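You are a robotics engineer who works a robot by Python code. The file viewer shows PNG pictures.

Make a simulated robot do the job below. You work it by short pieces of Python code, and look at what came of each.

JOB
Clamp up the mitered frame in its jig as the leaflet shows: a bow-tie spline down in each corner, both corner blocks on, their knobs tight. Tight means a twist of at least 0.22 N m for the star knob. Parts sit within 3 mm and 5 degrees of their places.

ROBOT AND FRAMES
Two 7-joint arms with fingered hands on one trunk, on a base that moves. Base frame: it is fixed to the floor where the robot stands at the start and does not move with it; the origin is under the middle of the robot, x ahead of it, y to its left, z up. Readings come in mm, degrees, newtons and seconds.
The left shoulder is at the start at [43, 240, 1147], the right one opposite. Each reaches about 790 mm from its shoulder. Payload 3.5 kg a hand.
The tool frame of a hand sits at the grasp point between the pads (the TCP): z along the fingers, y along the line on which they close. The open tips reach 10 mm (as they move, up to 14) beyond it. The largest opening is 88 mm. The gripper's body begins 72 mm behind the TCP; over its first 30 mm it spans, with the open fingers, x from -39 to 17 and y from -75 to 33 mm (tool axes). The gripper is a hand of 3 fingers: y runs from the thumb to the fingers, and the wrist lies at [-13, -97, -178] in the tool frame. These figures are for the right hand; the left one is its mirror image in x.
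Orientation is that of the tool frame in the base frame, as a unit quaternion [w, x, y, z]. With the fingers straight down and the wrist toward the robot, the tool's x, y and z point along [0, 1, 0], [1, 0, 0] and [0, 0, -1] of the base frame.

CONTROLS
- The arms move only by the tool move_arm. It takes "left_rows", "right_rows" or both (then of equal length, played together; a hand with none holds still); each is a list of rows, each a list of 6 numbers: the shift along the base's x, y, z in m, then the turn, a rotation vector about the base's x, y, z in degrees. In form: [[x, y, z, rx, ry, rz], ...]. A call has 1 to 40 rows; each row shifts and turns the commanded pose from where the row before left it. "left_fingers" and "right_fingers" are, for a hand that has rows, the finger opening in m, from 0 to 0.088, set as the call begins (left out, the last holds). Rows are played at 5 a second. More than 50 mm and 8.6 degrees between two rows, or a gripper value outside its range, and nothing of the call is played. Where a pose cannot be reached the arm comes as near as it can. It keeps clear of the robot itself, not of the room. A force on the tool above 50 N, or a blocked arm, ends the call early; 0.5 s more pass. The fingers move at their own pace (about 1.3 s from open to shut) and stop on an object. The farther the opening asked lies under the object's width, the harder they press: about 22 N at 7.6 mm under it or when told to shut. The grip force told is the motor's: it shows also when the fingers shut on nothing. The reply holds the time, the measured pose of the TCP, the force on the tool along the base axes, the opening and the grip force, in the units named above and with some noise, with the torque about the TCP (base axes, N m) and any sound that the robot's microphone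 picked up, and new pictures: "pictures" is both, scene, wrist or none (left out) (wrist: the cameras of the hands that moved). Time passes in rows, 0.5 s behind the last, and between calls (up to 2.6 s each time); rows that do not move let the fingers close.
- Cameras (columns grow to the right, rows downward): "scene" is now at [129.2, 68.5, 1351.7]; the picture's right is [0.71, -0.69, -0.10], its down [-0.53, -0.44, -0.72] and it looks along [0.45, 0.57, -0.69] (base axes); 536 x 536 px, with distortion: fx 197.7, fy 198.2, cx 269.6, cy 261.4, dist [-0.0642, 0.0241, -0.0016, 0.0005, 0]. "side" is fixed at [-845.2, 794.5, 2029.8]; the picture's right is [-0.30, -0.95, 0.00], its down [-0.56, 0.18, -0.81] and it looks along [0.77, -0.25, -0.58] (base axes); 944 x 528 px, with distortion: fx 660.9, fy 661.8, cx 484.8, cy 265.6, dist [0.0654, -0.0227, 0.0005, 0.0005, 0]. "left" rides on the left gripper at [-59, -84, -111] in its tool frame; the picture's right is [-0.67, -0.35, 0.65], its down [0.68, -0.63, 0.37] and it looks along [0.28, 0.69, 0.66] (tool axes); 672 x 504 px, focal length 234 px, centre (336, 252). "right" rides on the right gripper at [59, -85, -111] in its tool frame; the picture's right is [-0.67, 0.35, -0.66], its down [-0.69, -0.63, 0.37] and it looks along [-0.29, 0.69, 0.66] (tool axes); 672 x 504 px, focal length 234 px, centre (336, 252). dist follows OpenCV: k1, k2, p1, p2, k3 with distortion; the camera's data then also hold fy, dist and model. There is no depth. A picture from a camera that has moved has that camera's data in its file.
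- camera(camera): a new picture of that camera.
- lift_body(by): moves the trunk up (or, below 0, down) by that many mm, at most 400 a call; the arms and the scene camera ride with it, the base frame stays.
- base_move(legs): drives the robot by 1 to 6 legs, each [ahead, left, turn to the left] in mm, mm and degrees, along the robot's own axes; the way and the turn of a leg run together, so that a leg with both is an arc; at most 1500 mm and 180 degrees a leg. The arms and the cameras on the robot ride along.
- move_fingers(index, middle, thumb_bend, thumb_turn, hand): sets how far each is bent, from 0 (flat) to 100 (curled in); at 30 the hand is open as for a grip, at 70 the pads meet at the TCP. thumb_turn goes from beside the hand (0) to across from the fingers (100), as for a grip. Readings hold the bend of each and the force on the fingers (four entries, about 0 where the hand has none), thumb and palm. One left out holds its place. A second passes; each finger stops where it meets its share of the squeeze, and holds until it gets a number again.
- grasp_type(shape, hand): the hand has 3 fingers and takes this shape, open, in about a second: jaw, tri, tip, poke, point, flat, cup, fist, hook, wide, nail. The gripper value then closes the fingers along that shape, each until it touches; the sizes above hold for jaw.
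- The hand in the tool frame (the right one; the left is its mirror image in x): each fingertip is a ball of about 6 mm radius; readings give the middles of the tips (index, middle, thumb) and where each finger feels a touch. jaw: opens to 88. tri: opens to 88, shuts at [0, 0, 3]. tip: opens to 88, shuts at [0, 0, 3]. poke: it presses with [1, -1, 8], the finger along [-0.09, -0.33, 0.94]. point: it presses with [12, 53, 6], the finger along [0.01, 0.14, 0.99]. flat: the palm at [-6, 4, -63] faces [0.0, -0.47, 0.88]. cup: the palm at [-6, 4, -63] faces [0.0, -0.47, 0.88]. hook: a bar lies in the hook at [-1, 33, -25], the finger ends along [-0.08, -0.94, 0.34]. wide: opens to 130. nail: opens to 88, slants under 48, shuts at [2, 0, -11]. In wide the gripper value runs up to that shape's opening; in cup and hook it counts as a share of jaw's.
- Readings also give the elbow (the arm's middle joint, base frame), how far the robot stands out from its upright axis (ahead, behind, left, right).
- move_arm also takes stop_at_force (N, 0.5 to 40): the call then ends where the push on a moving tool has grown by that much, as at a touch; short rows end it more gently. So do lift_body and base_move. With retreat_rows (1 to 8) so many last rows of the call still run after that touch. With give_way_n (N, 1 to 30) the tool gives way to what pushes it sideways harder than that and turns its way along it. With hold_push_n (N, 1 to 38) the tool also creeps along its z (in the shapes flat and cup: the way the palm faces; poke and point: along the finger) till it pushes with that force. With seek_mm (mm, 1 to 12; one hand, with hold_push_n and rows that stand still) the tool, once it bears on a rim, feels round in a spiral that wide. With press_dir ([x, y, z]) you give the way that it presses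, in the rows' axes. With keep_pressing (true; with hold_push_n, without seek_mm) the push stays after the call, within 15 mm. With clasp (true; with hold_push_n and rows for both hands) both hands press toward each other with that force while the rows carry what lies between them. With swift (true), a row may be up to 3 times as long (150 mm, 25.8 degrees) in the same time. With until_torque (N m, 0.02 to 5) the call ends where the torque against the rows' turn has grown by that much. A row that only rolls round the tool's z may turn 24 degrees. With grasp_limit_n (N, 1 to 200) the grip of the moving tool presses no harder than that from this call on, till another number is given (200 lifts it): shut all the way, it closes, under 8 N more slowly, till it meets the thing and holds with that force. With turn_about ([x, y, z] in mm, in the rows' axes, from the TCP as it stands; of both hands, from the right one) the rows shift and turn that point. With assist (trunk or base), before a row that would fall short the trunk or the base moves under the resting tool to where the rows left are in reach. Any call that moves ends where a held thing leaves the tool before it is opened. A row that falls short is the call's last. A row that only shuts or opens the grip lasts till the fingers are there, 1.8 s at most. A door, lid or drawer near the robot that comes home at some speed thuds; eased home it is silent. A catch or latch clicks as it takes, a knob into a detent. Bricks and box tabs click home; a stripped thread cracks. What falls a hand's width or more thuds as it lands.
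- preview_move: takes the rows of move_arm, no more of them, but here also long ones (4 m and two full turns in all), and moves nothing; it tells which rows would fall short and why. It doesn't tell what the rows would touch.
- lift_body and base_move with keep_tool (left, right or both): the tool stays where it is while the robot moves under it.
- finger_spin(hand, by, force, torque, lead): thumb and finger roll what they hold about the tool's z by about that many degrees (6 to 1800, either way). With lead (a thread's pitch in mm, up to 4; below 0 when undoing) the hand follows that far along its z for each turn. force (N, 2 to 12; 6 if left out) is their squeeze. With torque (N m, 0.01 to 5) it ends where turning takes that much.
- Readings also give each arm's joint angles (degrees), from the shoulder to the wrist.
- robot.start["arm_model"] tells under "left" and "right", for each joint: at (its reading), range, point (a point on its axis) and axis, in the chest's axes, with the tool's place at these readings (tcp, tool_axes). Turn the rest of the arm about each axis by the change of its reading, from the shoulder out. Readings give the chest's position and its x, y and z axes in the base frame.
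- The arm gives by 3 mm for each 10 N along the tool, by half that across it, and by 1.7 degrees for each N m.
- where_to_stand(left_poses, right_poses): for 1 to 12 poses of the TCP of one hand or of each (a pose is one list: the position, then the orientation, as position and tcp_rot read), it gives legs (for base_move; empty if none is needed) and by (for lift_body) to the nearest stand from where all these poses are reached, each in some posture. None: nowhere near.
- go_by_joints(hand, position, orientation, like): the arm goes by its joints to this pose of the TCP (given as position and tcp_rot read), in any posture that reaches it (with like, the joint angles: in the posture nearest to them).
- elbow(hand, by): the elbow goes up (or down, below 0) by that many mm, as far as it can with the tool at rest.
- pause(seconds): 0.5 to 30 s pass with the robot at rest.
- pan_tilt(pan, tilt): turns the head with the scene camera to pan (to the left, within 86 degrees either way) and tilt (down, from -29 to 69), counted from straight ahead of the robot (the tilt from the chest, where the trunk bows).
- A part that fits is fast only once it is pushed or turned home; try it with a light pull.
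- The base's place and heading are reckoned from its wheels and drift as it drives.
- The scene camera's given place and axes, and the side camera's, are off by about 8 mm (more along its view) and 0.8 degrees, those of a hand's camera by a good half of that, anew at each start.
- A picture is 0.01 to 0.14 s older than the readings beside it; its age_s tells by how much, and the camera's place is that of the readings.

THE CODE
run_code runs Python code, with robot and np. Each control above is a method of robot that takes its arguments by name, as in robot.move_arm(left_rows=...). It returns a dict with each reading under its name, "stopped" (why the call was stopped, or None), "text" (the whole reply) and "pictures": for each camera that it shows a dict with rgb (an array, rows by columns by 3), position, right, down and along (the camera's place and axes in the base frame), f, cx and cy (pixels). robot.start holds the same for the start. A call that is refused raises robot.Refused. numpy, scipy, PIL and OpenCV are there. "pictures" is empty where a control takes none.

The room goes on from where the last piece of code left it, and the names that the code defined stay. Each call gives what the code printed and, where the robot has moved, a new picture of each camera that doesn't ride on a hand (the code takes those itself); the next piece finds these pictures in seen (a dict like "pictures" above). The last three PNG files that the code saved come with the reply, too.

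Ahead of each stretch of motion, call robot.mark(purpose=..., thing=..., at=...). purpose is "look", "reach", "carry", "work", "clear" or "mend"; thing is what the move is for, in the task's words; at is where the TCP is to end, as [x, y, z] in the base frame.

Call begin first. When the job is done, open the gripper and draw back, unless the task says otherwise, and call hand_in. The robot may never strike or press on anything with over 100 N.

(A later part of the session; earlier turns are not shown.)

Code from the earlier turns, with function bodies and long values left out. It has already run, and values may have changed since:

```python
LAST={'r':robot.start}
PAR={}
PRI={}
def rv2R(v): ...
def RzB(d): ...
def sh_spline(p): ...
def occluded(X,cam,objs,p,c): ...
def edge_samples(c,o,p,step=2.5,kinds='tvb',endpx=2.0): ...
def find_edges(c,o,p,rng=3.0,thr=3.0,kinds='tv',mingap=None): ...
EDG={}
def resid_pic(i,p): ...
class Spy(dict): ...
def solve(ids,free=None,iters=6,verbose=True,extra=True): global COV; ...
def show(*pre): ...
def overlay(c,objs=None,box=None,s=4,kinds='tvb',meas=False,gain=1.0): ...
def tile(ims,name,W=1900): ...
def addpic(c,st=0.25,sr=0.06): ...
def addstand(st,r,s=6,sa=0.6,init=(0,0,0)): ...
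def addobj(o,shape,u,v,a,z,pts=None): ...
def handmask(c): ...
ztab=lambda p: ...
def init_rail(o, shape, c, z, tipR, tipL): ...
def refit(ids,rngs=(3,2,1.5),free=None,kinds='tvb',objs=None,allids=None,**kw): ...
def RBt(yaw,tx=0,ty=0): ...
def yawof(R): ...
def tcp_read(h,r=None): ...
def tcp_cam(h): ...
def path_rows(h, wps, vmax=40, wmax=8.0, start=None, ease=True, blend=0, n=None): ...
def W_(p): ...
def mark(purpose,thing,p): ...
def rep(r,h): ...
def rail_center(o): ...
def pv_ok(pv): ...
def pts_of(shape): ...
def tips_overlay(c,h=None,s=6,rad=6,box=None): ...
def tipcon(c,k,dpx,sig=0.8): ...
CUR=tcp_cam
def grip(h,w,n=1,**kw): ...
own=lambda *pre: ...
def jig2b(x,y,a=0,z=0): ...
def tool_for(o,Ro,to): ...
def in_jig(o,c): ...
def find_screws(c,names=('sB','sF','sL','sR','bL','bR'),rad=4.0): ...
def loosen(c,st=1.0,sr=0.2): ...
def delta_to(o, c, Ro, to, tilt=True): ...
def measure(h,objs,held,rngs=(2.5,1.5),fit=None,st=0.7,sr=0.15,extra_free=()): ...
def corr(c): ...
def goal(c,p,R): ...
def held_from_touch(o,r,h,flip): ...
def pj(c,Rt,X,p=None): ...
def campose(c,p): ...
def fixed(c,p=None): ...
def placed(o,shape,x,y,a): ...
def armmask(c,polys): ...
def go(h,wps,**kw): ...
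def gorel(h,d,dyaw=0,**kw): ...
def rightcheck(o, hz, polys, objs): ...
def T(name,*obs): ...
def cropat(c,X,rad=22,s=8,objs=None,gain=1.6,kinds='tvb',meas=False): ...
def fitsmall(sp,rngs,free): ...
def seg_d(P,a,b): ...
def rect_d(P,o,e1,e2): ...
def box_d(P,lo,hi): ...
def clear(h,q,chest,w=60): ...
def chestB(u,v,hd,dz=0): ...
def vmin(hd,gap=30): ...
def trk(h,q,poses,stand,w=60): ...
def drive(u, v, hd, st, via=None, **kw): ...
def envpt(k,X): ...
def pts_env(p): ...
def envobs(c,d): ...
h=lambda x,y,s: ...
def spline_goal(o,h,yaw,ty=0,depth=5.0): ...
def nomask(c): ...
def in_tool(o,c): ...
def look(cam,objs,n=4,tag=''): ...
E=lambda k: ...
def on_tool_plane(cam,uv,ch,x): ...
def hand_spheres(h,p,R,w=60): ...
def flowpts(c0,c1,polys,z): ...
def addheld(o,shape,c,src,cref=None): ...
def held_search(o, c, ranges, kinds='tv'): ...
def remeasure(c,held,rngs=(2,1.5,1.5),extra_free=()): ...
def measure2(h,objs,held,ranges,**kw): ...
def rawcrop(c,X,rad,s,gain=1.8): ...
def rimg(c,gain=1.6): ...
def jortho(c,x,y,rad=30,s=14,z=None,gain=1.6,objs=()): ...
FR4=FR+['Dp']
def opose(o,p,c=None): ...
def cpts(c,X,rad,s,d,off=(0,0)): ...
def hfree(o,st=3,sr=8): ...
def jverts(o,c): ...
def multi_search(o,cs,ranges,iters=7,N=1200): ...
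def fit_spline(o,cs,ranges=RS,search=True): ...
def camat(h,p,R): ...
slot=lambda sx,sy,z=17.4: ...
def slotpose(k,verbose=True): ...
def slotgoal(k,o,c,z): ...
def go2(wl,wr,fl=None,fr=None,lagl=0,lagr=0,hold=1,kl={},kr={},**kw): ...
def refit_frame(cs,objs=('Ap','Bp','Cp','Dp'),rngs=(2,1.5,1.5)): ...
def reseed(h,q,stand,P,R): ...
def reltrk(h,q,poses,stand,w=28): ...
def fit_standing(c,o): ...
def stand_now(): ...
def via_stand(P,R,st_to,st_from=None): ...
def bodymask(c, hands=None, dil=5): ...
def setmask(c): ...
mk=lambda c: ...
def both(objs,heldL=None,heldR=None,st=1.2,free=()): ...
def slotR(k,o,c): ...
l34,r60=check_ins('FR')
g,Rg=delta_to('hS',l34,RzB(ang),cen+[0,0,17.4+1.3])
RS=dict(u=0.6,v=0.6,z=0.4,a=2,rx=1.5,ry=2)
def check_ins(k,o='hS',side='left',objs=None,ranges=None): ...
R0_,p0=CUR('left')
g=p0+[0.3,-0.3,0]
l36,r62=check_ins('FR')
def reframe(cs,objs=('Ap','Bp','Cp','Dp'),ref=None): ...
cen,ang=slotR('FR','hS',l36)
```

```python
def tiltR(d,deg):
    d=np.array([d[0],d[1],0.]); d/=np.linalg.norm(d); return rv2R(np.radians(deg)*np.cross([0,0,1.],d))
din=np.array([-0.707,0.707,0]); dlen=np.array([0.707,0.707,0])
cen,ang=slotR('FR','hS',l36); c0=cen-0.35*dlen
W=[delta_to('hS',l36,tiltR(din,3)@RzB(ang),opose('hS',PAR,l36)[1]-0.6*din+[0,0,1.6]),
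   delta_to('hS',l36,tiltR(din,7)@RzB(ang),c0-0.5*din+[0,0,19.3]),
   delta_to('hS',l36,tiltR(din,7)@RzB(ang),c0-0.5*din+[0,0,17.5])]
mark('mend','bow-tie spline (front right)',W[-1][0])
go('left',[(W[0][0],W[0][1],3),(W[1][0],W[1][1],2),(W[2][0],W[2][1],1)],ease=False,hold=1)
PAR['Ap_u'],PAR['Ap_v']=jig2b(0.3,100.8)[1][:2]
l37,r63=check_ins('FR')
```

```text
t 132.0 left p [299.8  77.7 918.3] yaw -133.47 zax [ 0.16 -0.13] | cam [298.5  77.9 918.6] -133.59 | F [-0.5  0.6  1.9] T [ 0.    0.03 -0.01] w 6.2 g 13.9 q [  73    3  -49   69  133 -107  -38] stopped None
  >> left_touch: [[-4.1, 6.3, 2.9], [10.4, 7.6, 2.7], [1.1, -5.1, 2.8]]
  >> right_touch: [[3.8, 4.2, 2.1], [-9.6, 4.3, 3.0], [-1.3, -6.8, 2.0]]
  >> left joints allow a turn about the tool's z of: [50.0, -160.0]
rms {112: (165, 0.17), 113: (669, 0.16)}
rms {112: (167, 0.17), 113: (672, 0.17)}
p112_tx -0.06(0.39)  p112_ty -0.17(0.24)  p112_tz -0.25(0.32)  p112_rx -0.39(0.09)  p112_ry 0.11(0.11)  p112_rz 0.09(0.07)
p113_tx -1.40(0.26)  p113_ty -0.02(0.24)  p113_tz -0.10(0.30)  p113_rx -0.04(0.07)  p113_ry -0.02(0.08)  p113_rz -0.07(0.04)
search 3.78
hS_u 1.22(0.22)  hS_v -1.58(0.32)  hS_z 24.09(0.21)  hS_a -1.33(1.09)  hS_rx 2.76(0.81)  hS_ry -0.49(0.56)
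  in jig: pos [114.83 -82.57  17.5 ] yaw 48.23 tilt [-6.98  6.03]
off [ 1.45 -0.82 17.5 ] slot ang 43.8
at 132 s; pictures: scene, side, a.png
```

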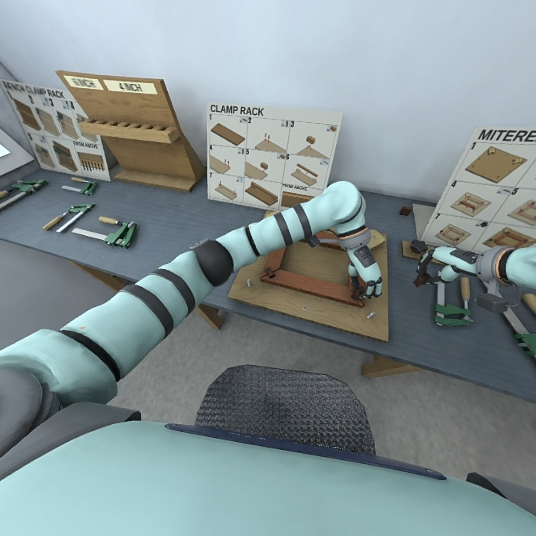

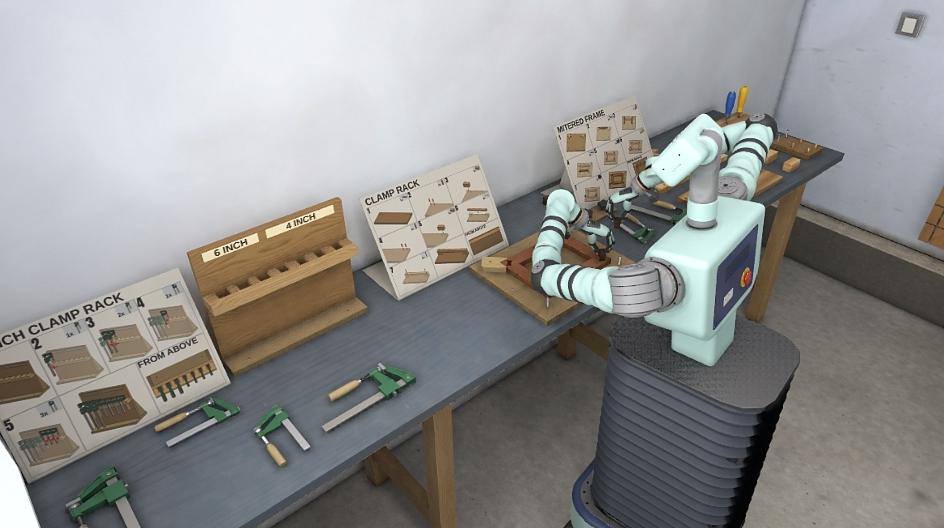

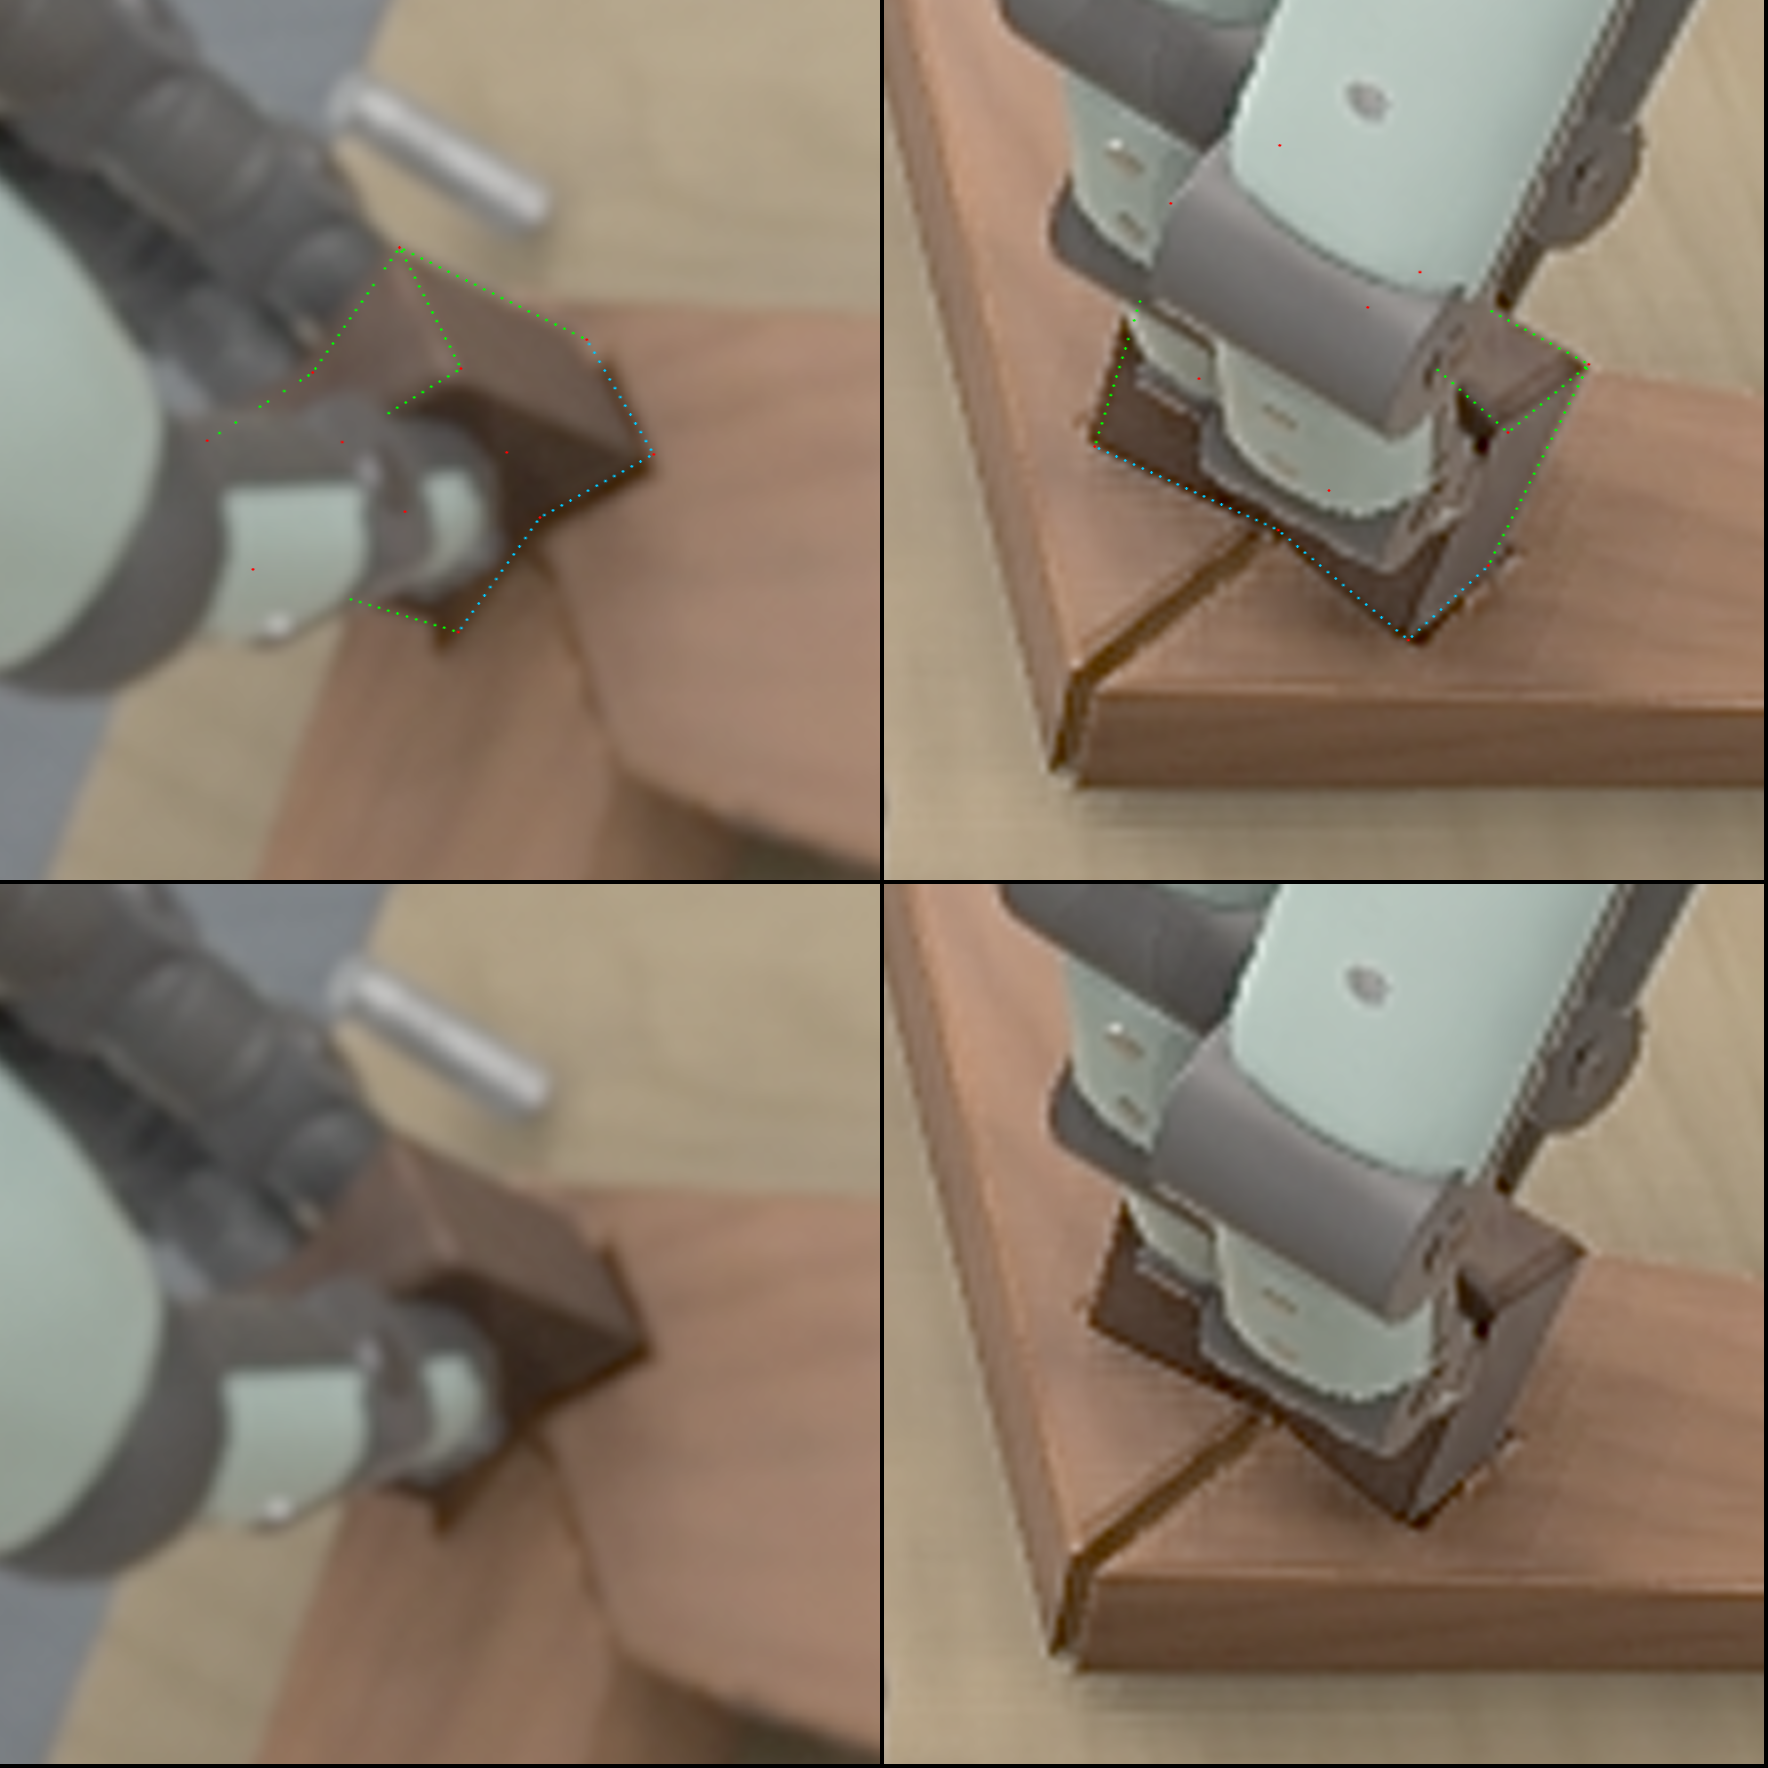

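```python
cen,ang=slotR('FR','hS',l37); ce=np.array([297.5,79.9,cen[2]])
W=[delta_to('hS',l37,tiltR(din,9)@RzB(ang+1.5),cen-0.1*dlen+0.6*din+[0,0,16.9]),
   delta_to('hS',l37,tiltR(din,8)@RzB(ang+1.5),ce+0.7*din+[0,0,15.9]),
   delta_to('hS',l37,tiltR(din,3)@RzB(ang+1.5),ce+0.5*din+[0,0,13.0])]
mark('carry','bow-tie spline (front right)',W[-1][0])
go('left',[(W[0][0],W[0][1],1.2),(W[1][0],W[1][1],1.5),(W[2][0],W[2][1],1.5)],ease=False,hold=1,stop_at_force=5)
l38,r64=both(FR4,'hS',None,free=('Bp_','Dp_')); reframe([l38,r64],('Bp','Dp'))
ims=fit_spline('hS',[l38,r64],RS); cen,ang=slotR('FR','hS',l38); print('off',(opose('hS',PAR,l38)[1]-cen).round(2),ang)
X=opose('hS',PAR,l38)[1]+[0,0,10]; tile(ims+[rawcrop(c,X,55,8) for c in (l38,r64)],'a.png')
```

```text
t 133.8 left p [297.1  80.5 913.7] yaw -136.12 zax [ 0.09 -0.07] | cam [297.   80.7 913.4] -136.23 | F [ 1.1 -0.9  0.4] T [ 0.05 -0.02 -0.01] w 6.3 g 14.3 q [  75    3  -51   68  132 -110  -37] stopped None
  >> left_touch: [[-3.9, 6.1, 3.3], [9.0, 6.7, 2.1], [0.3, -5.1, 2.6]]
  >> right_touch: [[4.7, 4.1, 3.4], [-10.3, 3.9, 3.0], [-1.3, -7.7, 1.5]]
  >> left joints allow a turn about the tool's z of: [50.0, -160.0]
rms {114: (140, 0.17), 115: (638, 0.17)}
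rms {114: (141, 0.19), 115: (628, 0.16)}
p114_tx -1.31(0.35)  p114_ty -1.74(0.46)  p114_tz -0.22(0.35)  p114_rx -0.22(0.12)  p114_ry -0.02(0.13)  p114_rz 0.18(0.09)
p115_tx -1.25(0.27)  p115_ty -0.46(0.44)  p115_tz -0.75(0.50)  p115_rx 0.09(0.09)  p115_ry 0.03(0.08)  p115_rz -0.07(0.05)
rms {114: (12, 0.11), 115: (213, 0.1)}
rms {114: (152, 0.8), 115: (643, 0.33)}
rms {114: (143, 0.21), 115: (629, 0.18)}
rms {114: (141, 0.19), 115: (629, 0.18)}
Bp pos [130.78   0.99   0.  ] yaw -89.68 tilt [0. 0.]
Dp pos [   2.5  -100.45    0.  ] yaw 179.00 tilt [0. 0.]
FL centre [ 78.65  80.4  876.89] ang -42.0 gap 0.78 offset 2.63
FR centre [299.21  77.8  876.89] ang -131.0 gap 1.03 offset 3.44
BL centre [ 77.42 240.25 876.89] ang 44.3 gap 1.16 offset -0.47
BR centre [298.21 239.55 876.89] ang 135.0 gap -0.15 offset 0.11
p114_tx -1.26(0.35)  p114_ty -1.83(0.46)  p114_tz -0.30(0.35)  p114_rx -0.20(0.12)  p114_ry -0.02(0.13)  p114_rz 0.14(0.09)
p115_tx -1.38(0.28)  p115_ty -0.05(0.43)  p115_tz -0.79(0.49)  p115_rx 0.07(0.09)  p115_ry -0.00(0.08)  p115_rz -0.07(0.05)
search 3.43
hS_u 1.54(0.29)  hS_v -1.17(0.44)  hS_z 22.38(0.27)  hS_a -0.81(1.30)  hS_rx 1.33(0.95)  hS_ry -0.73(0.65)
  in jig: pos [110.79 -79.44  14.01] yaw 44.99 tilt [-3.27  3.39]
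off [-1.31  1.4  14.01] 49.00491391195456
at 134 s; pictures: scene, side, a.png
```

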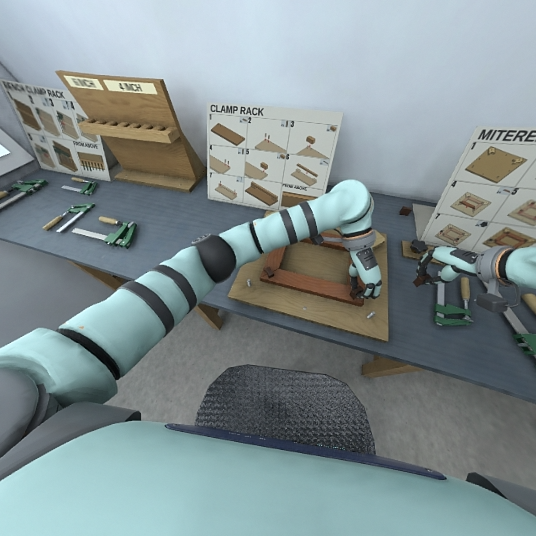

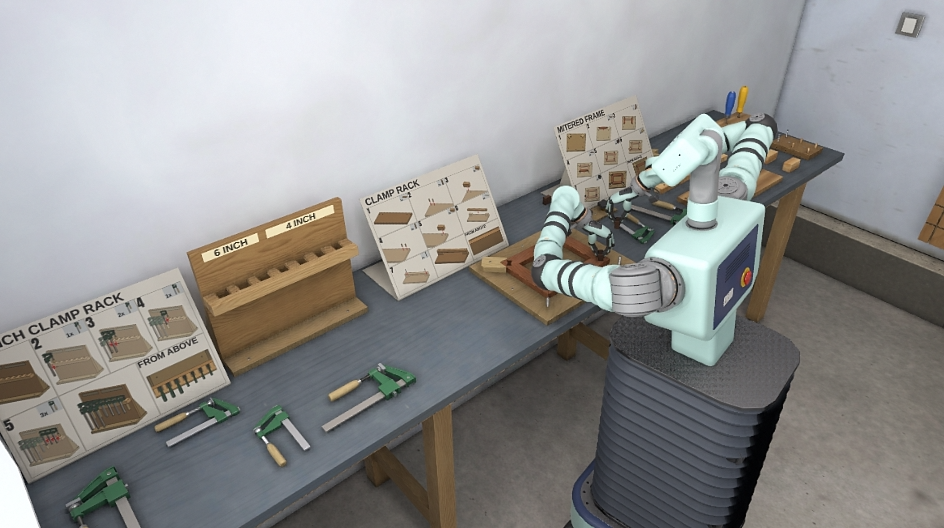

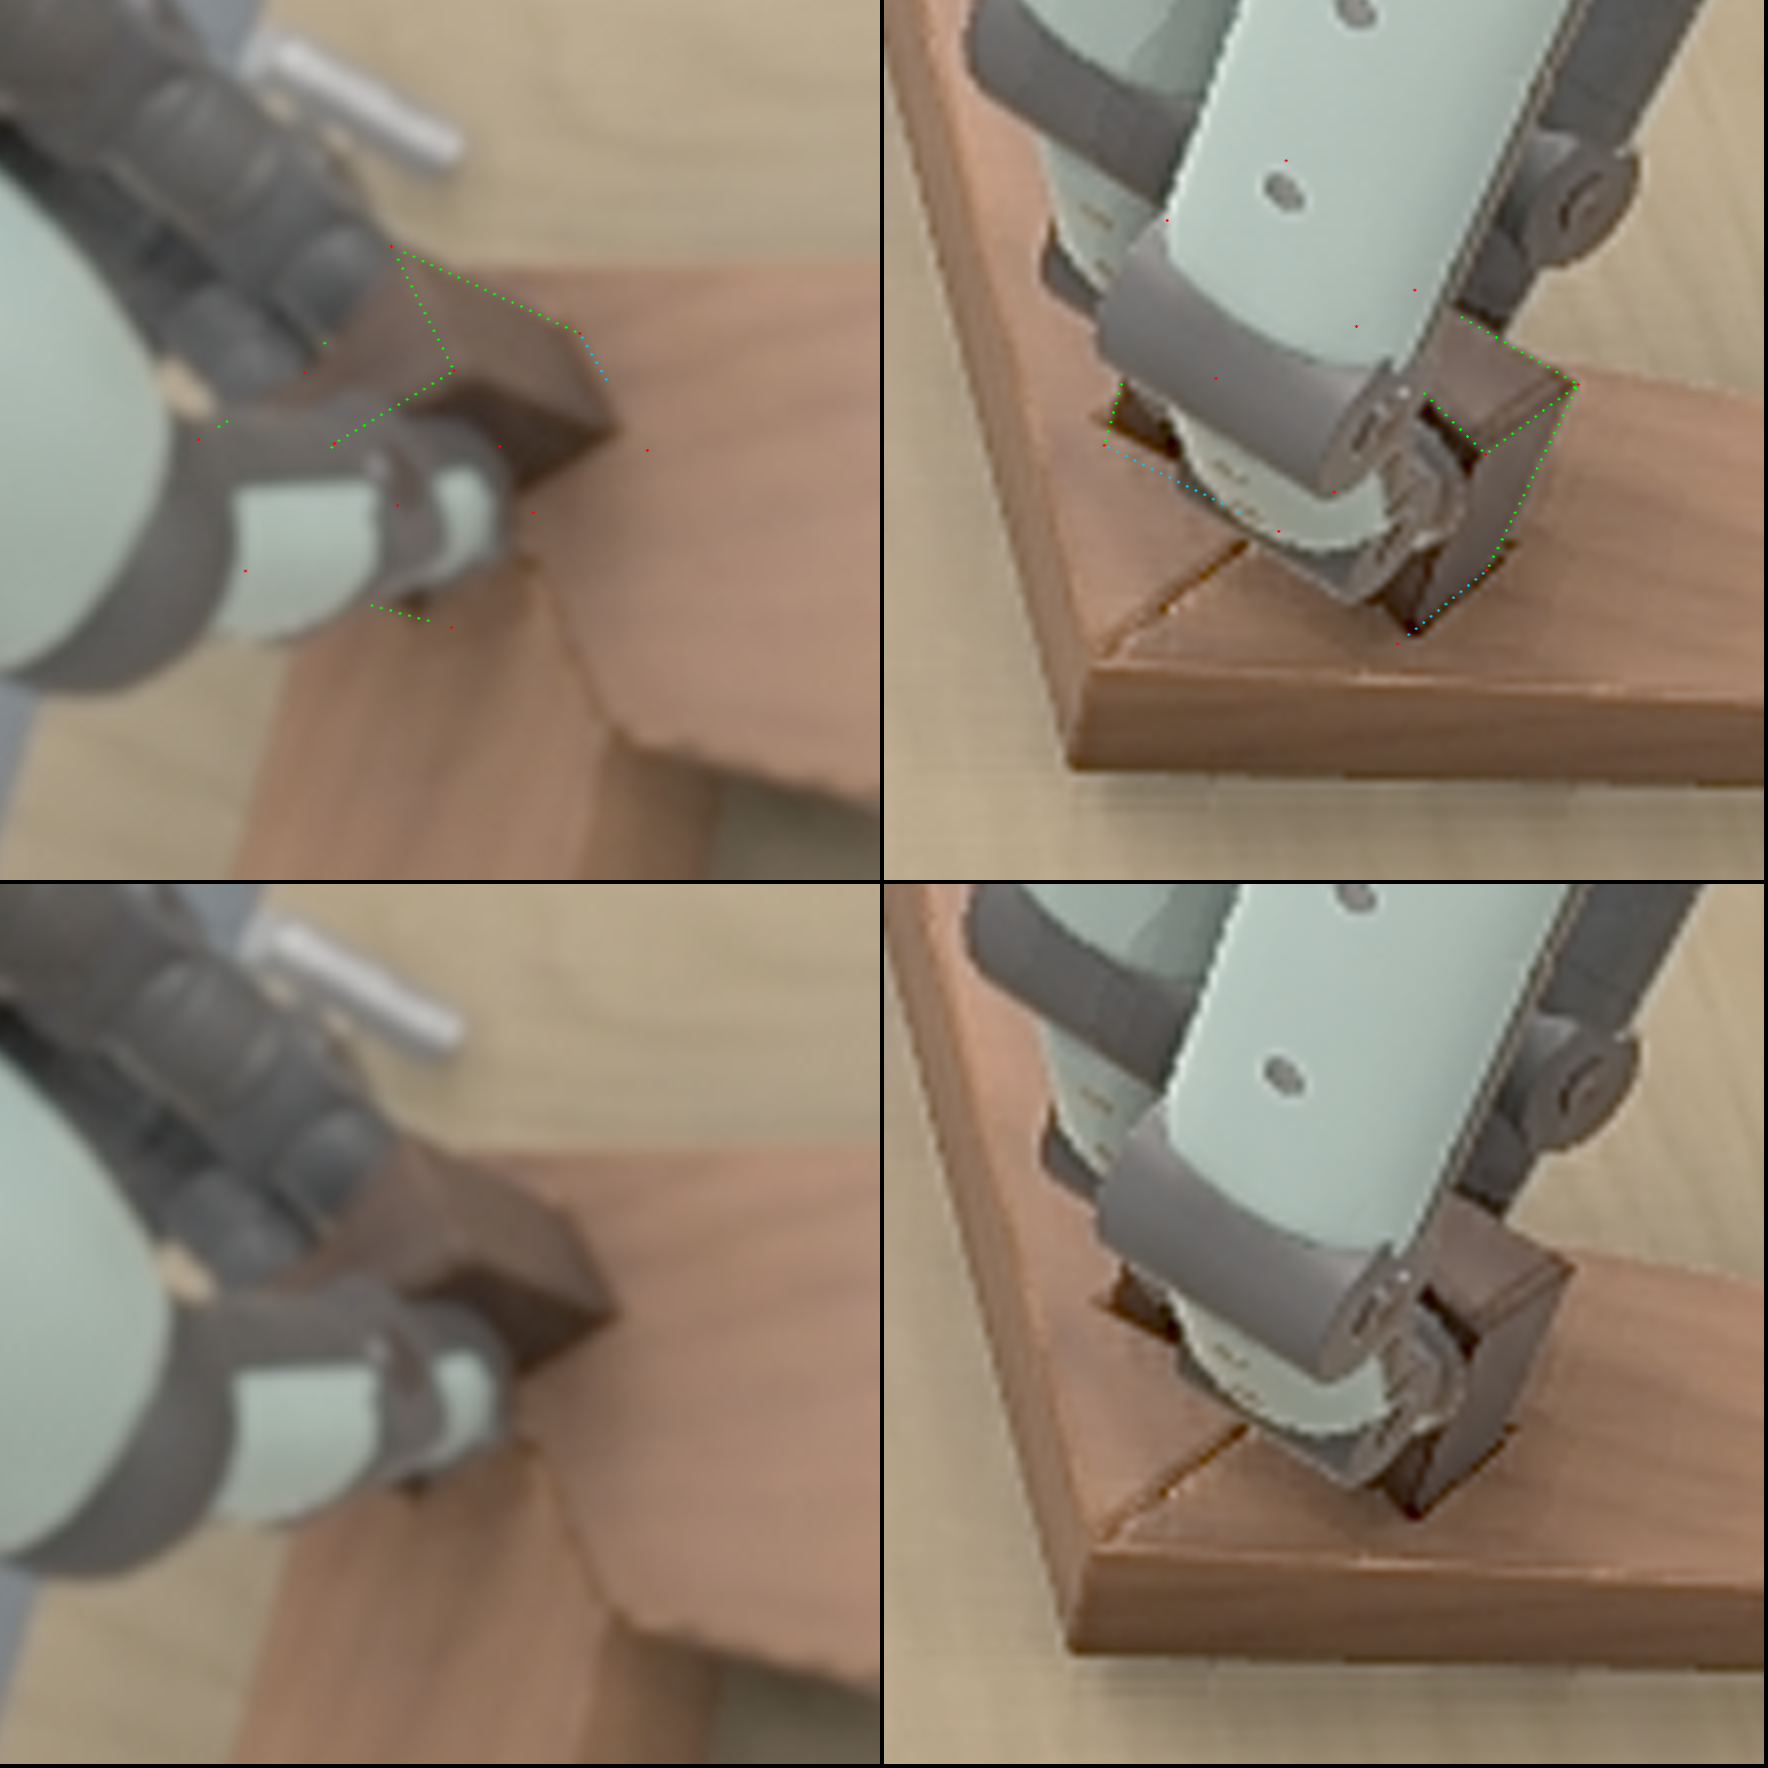

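```python
def setrail(o,x,y,a):
    R_,t_=jig2b(x,y,a); PAR[o+'_u'],PAR[o+'_v'],PAR[o+'_a']=t_[0],t_[1],PAR['jig_a']+a
setrail('Dp',0.3,-99.3,180); reframe([l38,r64],('Bp','Dp'))
cen,ang=slotR('FR','hS',l38)
R_,t_=opose('hS',PAR,l38)
W=[delta_to('hS',l38,tiltR(din,1.5)@RzB(ang),t_+0.2*din+[0,0,-3]),delta_to('hS',l38,tiltR(din,1.0)@RzB(ang),t_+0.2*din+[0,0,-8.5])]
go('left',[(W[0][0],W[0][1],1.6),(W[1][0],W[1][1],3)],ease=False,hold=1,stop_at_force=5)
l39,r65=both(FR4,'hS',None,free=('Bp_','Dp_')); reframe([l39,r65],('Bp','Dp'))
ims=fit_spline('hS',[l39,r65],RS); cen,ang=slotR('FR','hS',l39); print('off',(opose('hS',PAR,l39)[1]-cen).round(2),ang)
X=opose('hS',PAR,l39)[1]+[0,0,15]; tile(ims+[rawcrop(c,X,55,8) for c in (l39,r65)],'a.png')
```

```text
rms {114: (12, 0.11), 115: (213, 0.1)}
rms {114: (158, 0.8), 115: (653, 0.27)}
rms {114: (157, 0.16), 115: (661, 0.15)}
rms {114: (155, 0.16), 115: (660, 0.15)}
Bp pos [130.6    0.36   0.  ] yaw -89.65 tilt [0. 0.]
Dp pos [  0.68 -99.59   0.  ] yaw -179.92 tilt [0. 0.]
FL centre [ 77.54  79.8  876.89] ang -44.7 gap 0.08 offset 0.20
FR centre [298.06  78.95 876.89] ang -135.8 gap -0.03 offset -0.55
BL centre [ 77.42 240.25 876.89] ang 44.3 gap 1.16 offset -0.47
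BR centre [298.1  239.23 876.89] ang 134.2 gap 0.14 offset -0.51
p114_tx -1.33(0.35)  p114_ty -0.97(0.47)  p114_tz -0.12(0.34)  p114_rx -0.35(0.12)  p114_ry 0.00(0.12)  p114_rz 0.16(0.09)
p115_tx -1.18(0.27)  p115_ty -0.85(0.43)  p115_tz -0.48(0.49)  p115_rx 0.09(0.09)  p115_ry 0.03(0.08)  p115_rz -0.08(0.05)
t 135.0 left p [297.5  78.5 907.5] yaw -136.54 zax [ 0.03 -0.02] | cam [297.   78.1 906.8] -136.68 | F [1.3 0.7 3.7] T [-0.    0.04  0.02] w 6.3 g 13.9 q [  76    2  -53   70  129 -109  -36] stopped None
  >> left_touch: [[-3.5, 5.7, 2.7], [10.6, 5.6, 1.4], [0.2, -6.2, 4.0]]
  >> right_touch: [[4.2, 4.1, 3.3], [-10.1, 3.8, 3.0], [-1.0, -7.7, 2.8]]
  >> left joints allow a turn about the tool's z of: [50.0, -150.0]
rms {116: (144, 0.17), 117: (621, 0.16)}
rms {116: (146, 0.19), 117: (624, 0.16)}
p116_tx -0.95(0.37)  p116_ty 0.09(0.47)  p116_tz -0.59(0.34)  p116_rx -0.23(0.12)  p116_ry 0.04(0.13)  p116_rz 0.16(0.09)
p117_tx -1.13(0.27)  p117_ty -1.04(0.43)  p117_tz -0.37(0.51)  p117_rx 0.09(0.09)  p117_ry 0.03(0.08)  p117_rz -0.08(0.05)
rms {116: (10, 0.1), 117: (208, 0.09)}
rms {116: (152, 0.58), 117: (630, 0.26)}
rms {116: (148, 0.2), 117: (623, 0.15)}
rms {116: (146, 0.2), 117: (624, 0.15)}
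Bp pos [130.16   0.53   0.  ] yaw -89.91 tilt [0. 0.]
Dp pos [ -0.32 -99.63   0.  ] yaw -179.92 tilt [0. 0.]
FL centre [ 77.04  79.78 876.89] ang -45.7 gap -0.59 offset -0.53
FR centre [297.16  79.07 876.89] ang -135.8 gap 0.32 offset -0.48
BL centre [ 77.42 240.25 876.89] ang 44.3 gap 1.16 offset -0.47
BR centre [298.06 239.36 876.89] ang 134.3 gap -0.10 offset -0.38
p116_tx -0.98(0.37)  p116_ty 0.03(0.47)  p116_tz -0.64(0.35)  p116_rx -0.22(0.12)  p116_ry 0.04(0.13)  p116_rz 0.15(0.09)
p117_tx -1.12(0.27)  p117_ty -1.01(0.43)  p117_tz -0.21(0.51)  p117_rx 0.07(0.09)  p117_ry 0.03(0.08)  p117_rz -0.07(0.05)
search 3.28
hS_u 1.71(0.47)  hS_v -0.95(0.61)  hS_z 22.91(0.28)  hS_a 0.94(1.45)  hS_rx 1.21(1.27)  hS_ry 2.36(1.00)
  in jig: pos [110.21 -79.2    6.39] yaw 42.86 tilt [-2.72 -1.39]
off [0.16 0.38 6.39] 44.18915747573115
at 135 s; pictures: scene, side, a.png
```

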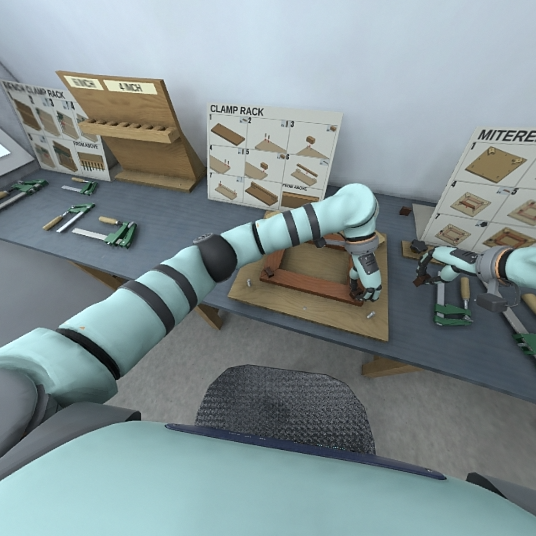

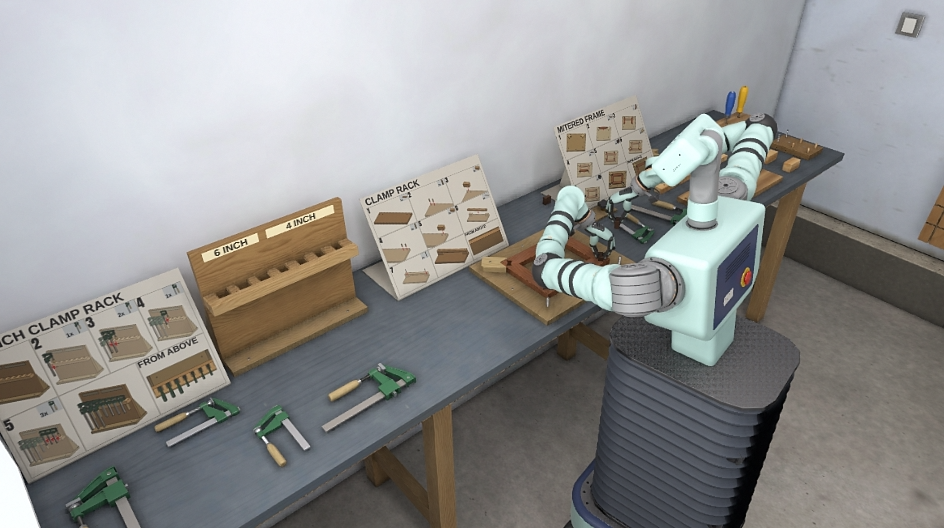

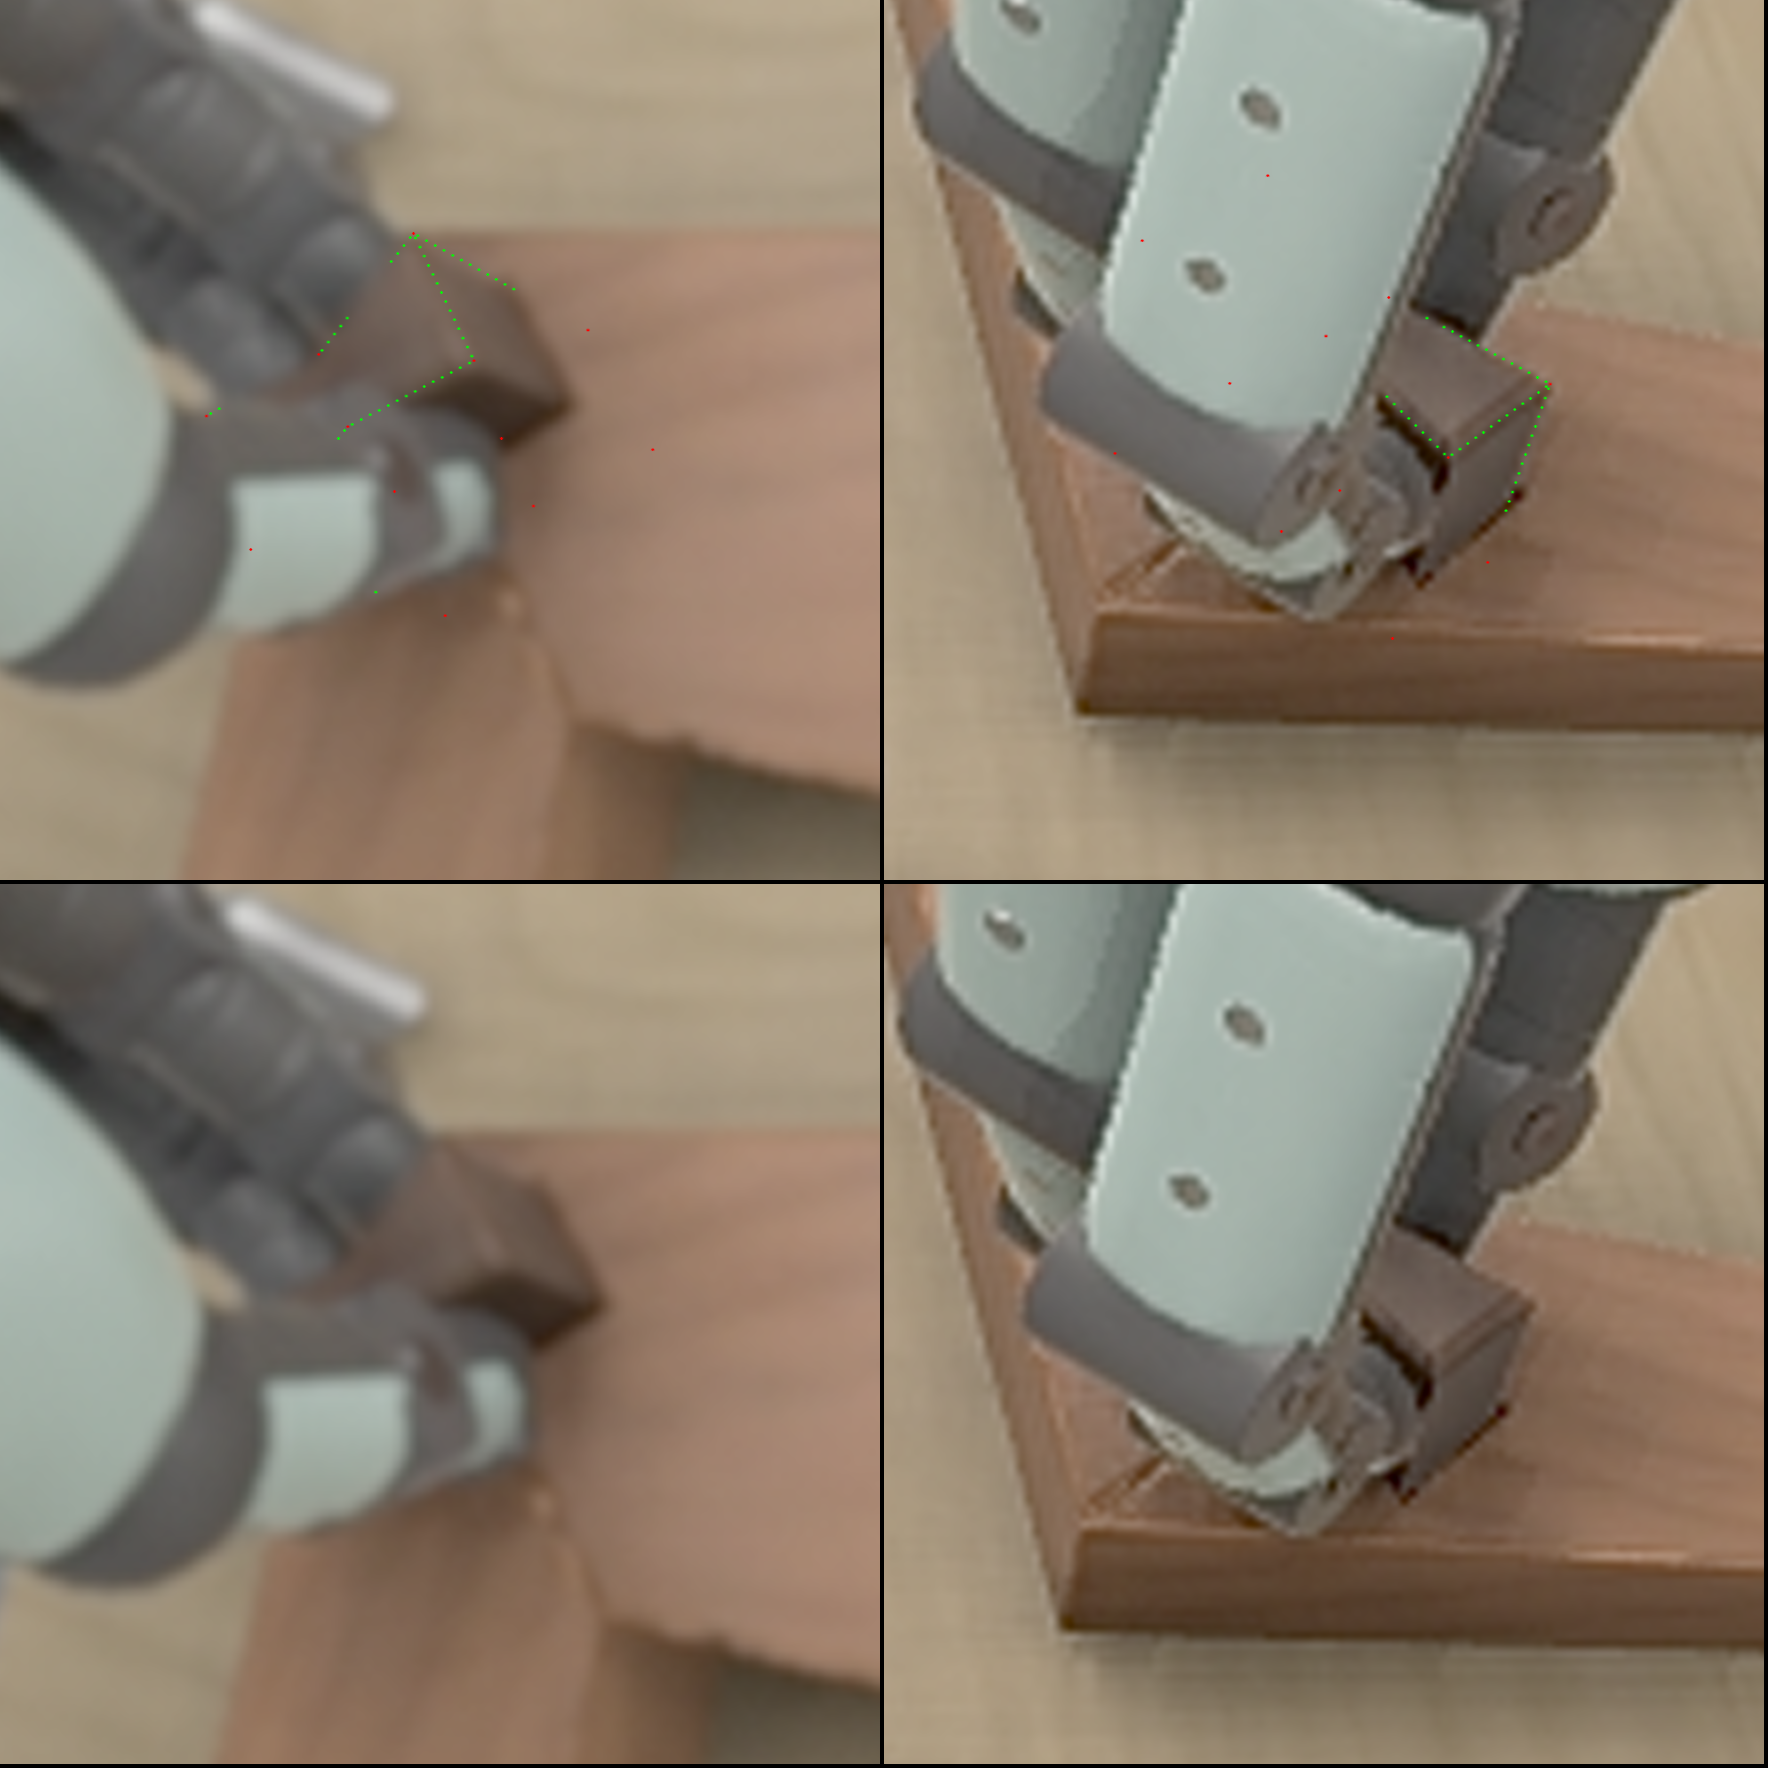

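```python
R0_,p0=CUR('left'); mark('clear','bow-tie spline (front right)',p0+[0,0,2])
go('left',[(p0+[0,0,2.0],R0_)],n=1)
grip('left',28,n=1)
cen,ang=slotpose('FR'); addobj('P2',sh_spline,cen[0],cen[1],ang,'zj',pts_of(sh_spline))
l40,r66=both(FR4); reframe([l40,r66],('Bp','Dp'))
for c in (l40,r66): c['objs']=FR4+['P2']
X=cen+[0,0,20]
tile([cropat(l40,X,55,8,['P2'],gain=1.9),cropat(r66,X,55,8,['P2'],gain=1.9)],'a.png')
```

```text
t 135.5 left p [297.7  78.9 907.6] yaw -136.54 zax [ 0.03 -0.02] | cam [296.7  80.4 907.4] -136.74 | F [ 1.1 -2.   1.9] T [-0.05  0.03  0.03] w 6.2 g 14.5 q [  76    2  -53   69  129 -109  -36] stopped None
  >> left_touch: [[-4.2, 5.9, 2.9], [9.8, 6.7, 2.5], [0.1, -5.0, 3.0]]
  >> right_touch: [[4.2, 4.1, 3.1], [-10.2, 4.3, 3.4], [-0.8, -6.9, 1.7]]
  >> left joints allow a turn about the tool's z of: [50.0, -150.0]
t 137.0 left p [297.   79.6 906.6] yaw -136.54 zax [ 0.03 -0.01] | cam [296.5  80.7 907.3] -136.75 | F [1.  0.  1.3] T [0.03 0.04 0.  ] w 32.8 g 0.1 q [  76    2  -53   69  129 -109  -36] stopped None
  >> left_mean force: [-0.65, -0.76, 1.79]
  >> left_touch: [-, -, [-3.6, -27.9, 9.1]]
  >> right_mean force: [0.2, 0.11, -0.27]
  >> right_touch: [[4.2, 3.8, 3.2], [-10.3, 4.3, 3.1], [-1.5, -6.6, 1.2]]
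  >> left joints allow a turn about the tool's z of: [50.0, -150.0]
  tips [[-5.1, 19.0, 3.0], [9.5, 19.8, 3.4], [-0.4, -25.9, 2.5]] ff [0.1, 0.1, 0.1, 0.0, 1.7, 0.0]
FR centre [297.16  79.07 876.89] ang -135.8 gap 0.32 offset -0.48
rms {118: (156, 0.18), 119: (592, 0.15)}
rms {118: (156, 0.24), 119: (596, 0.14)}
p118_tx -0.67(0.35)  p118_ty -1.65(0.29)  p118_tz -1.32(0.26)  p118_rx -0.33(0.10)  p118_ry -0.03(0.12)  p118_rz 0.23(0.07)
p119_tx -1.02(0.26)  p119_ty -1.02(0.29)  p119_tz -0.40(0.35)  p119_rx 0.06(0.07)  p119_ry 0.07(0.08)  p119_rz -0.07(0.04)
rms {118: (26, 0.05), 119: (206, 0.1)}
rms {118: (161, 0.65), 119: (599, 0.3)}
rms {118: (155, 0.27), 119: (596, 0.15)}
rms {118: (156, 0.26), 119: (596, 0.15)}
Bp pos [130.29   0.45   0.  ] yaw -89.94 tilt [0. 0.]
Dp pos [ -0.19 -99.41   0.  ] yaw -179.86 tilt [0. 0.]
FL centre [ 77.09  79.83 876.89] ang -45.5 gap -0.59 offset -0.38
FR centre [297.25  79.21 876.89] ang -136.1 gap 0.01 offset -0.74
BL centre [ 77.42 240.25 876.89] ang 44.3 gap 1.16 offset -0.47
BR centre [298.15 239.33 876.89] ang 134.4 gap 0.07 offset -0.29
p118_tx -0.66(0.36)  p118_ty -1.29(0.47)  p118_tz -1.07(0.35)  p118_rx -0.36(0.12)  p118_ry -0.01(0.13)  p118_rz 0.24(0.09)
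p119_tx -1.07(0.27)  p119_ty -0.84(0.44)  p119_tz -0.57(0.51)  p119_rx 0.07(0.09)  p119_ry 0.07(0.08)  p119_rz -0.07(0.05)
at 137 s; pictures: scene, side, a.png
```

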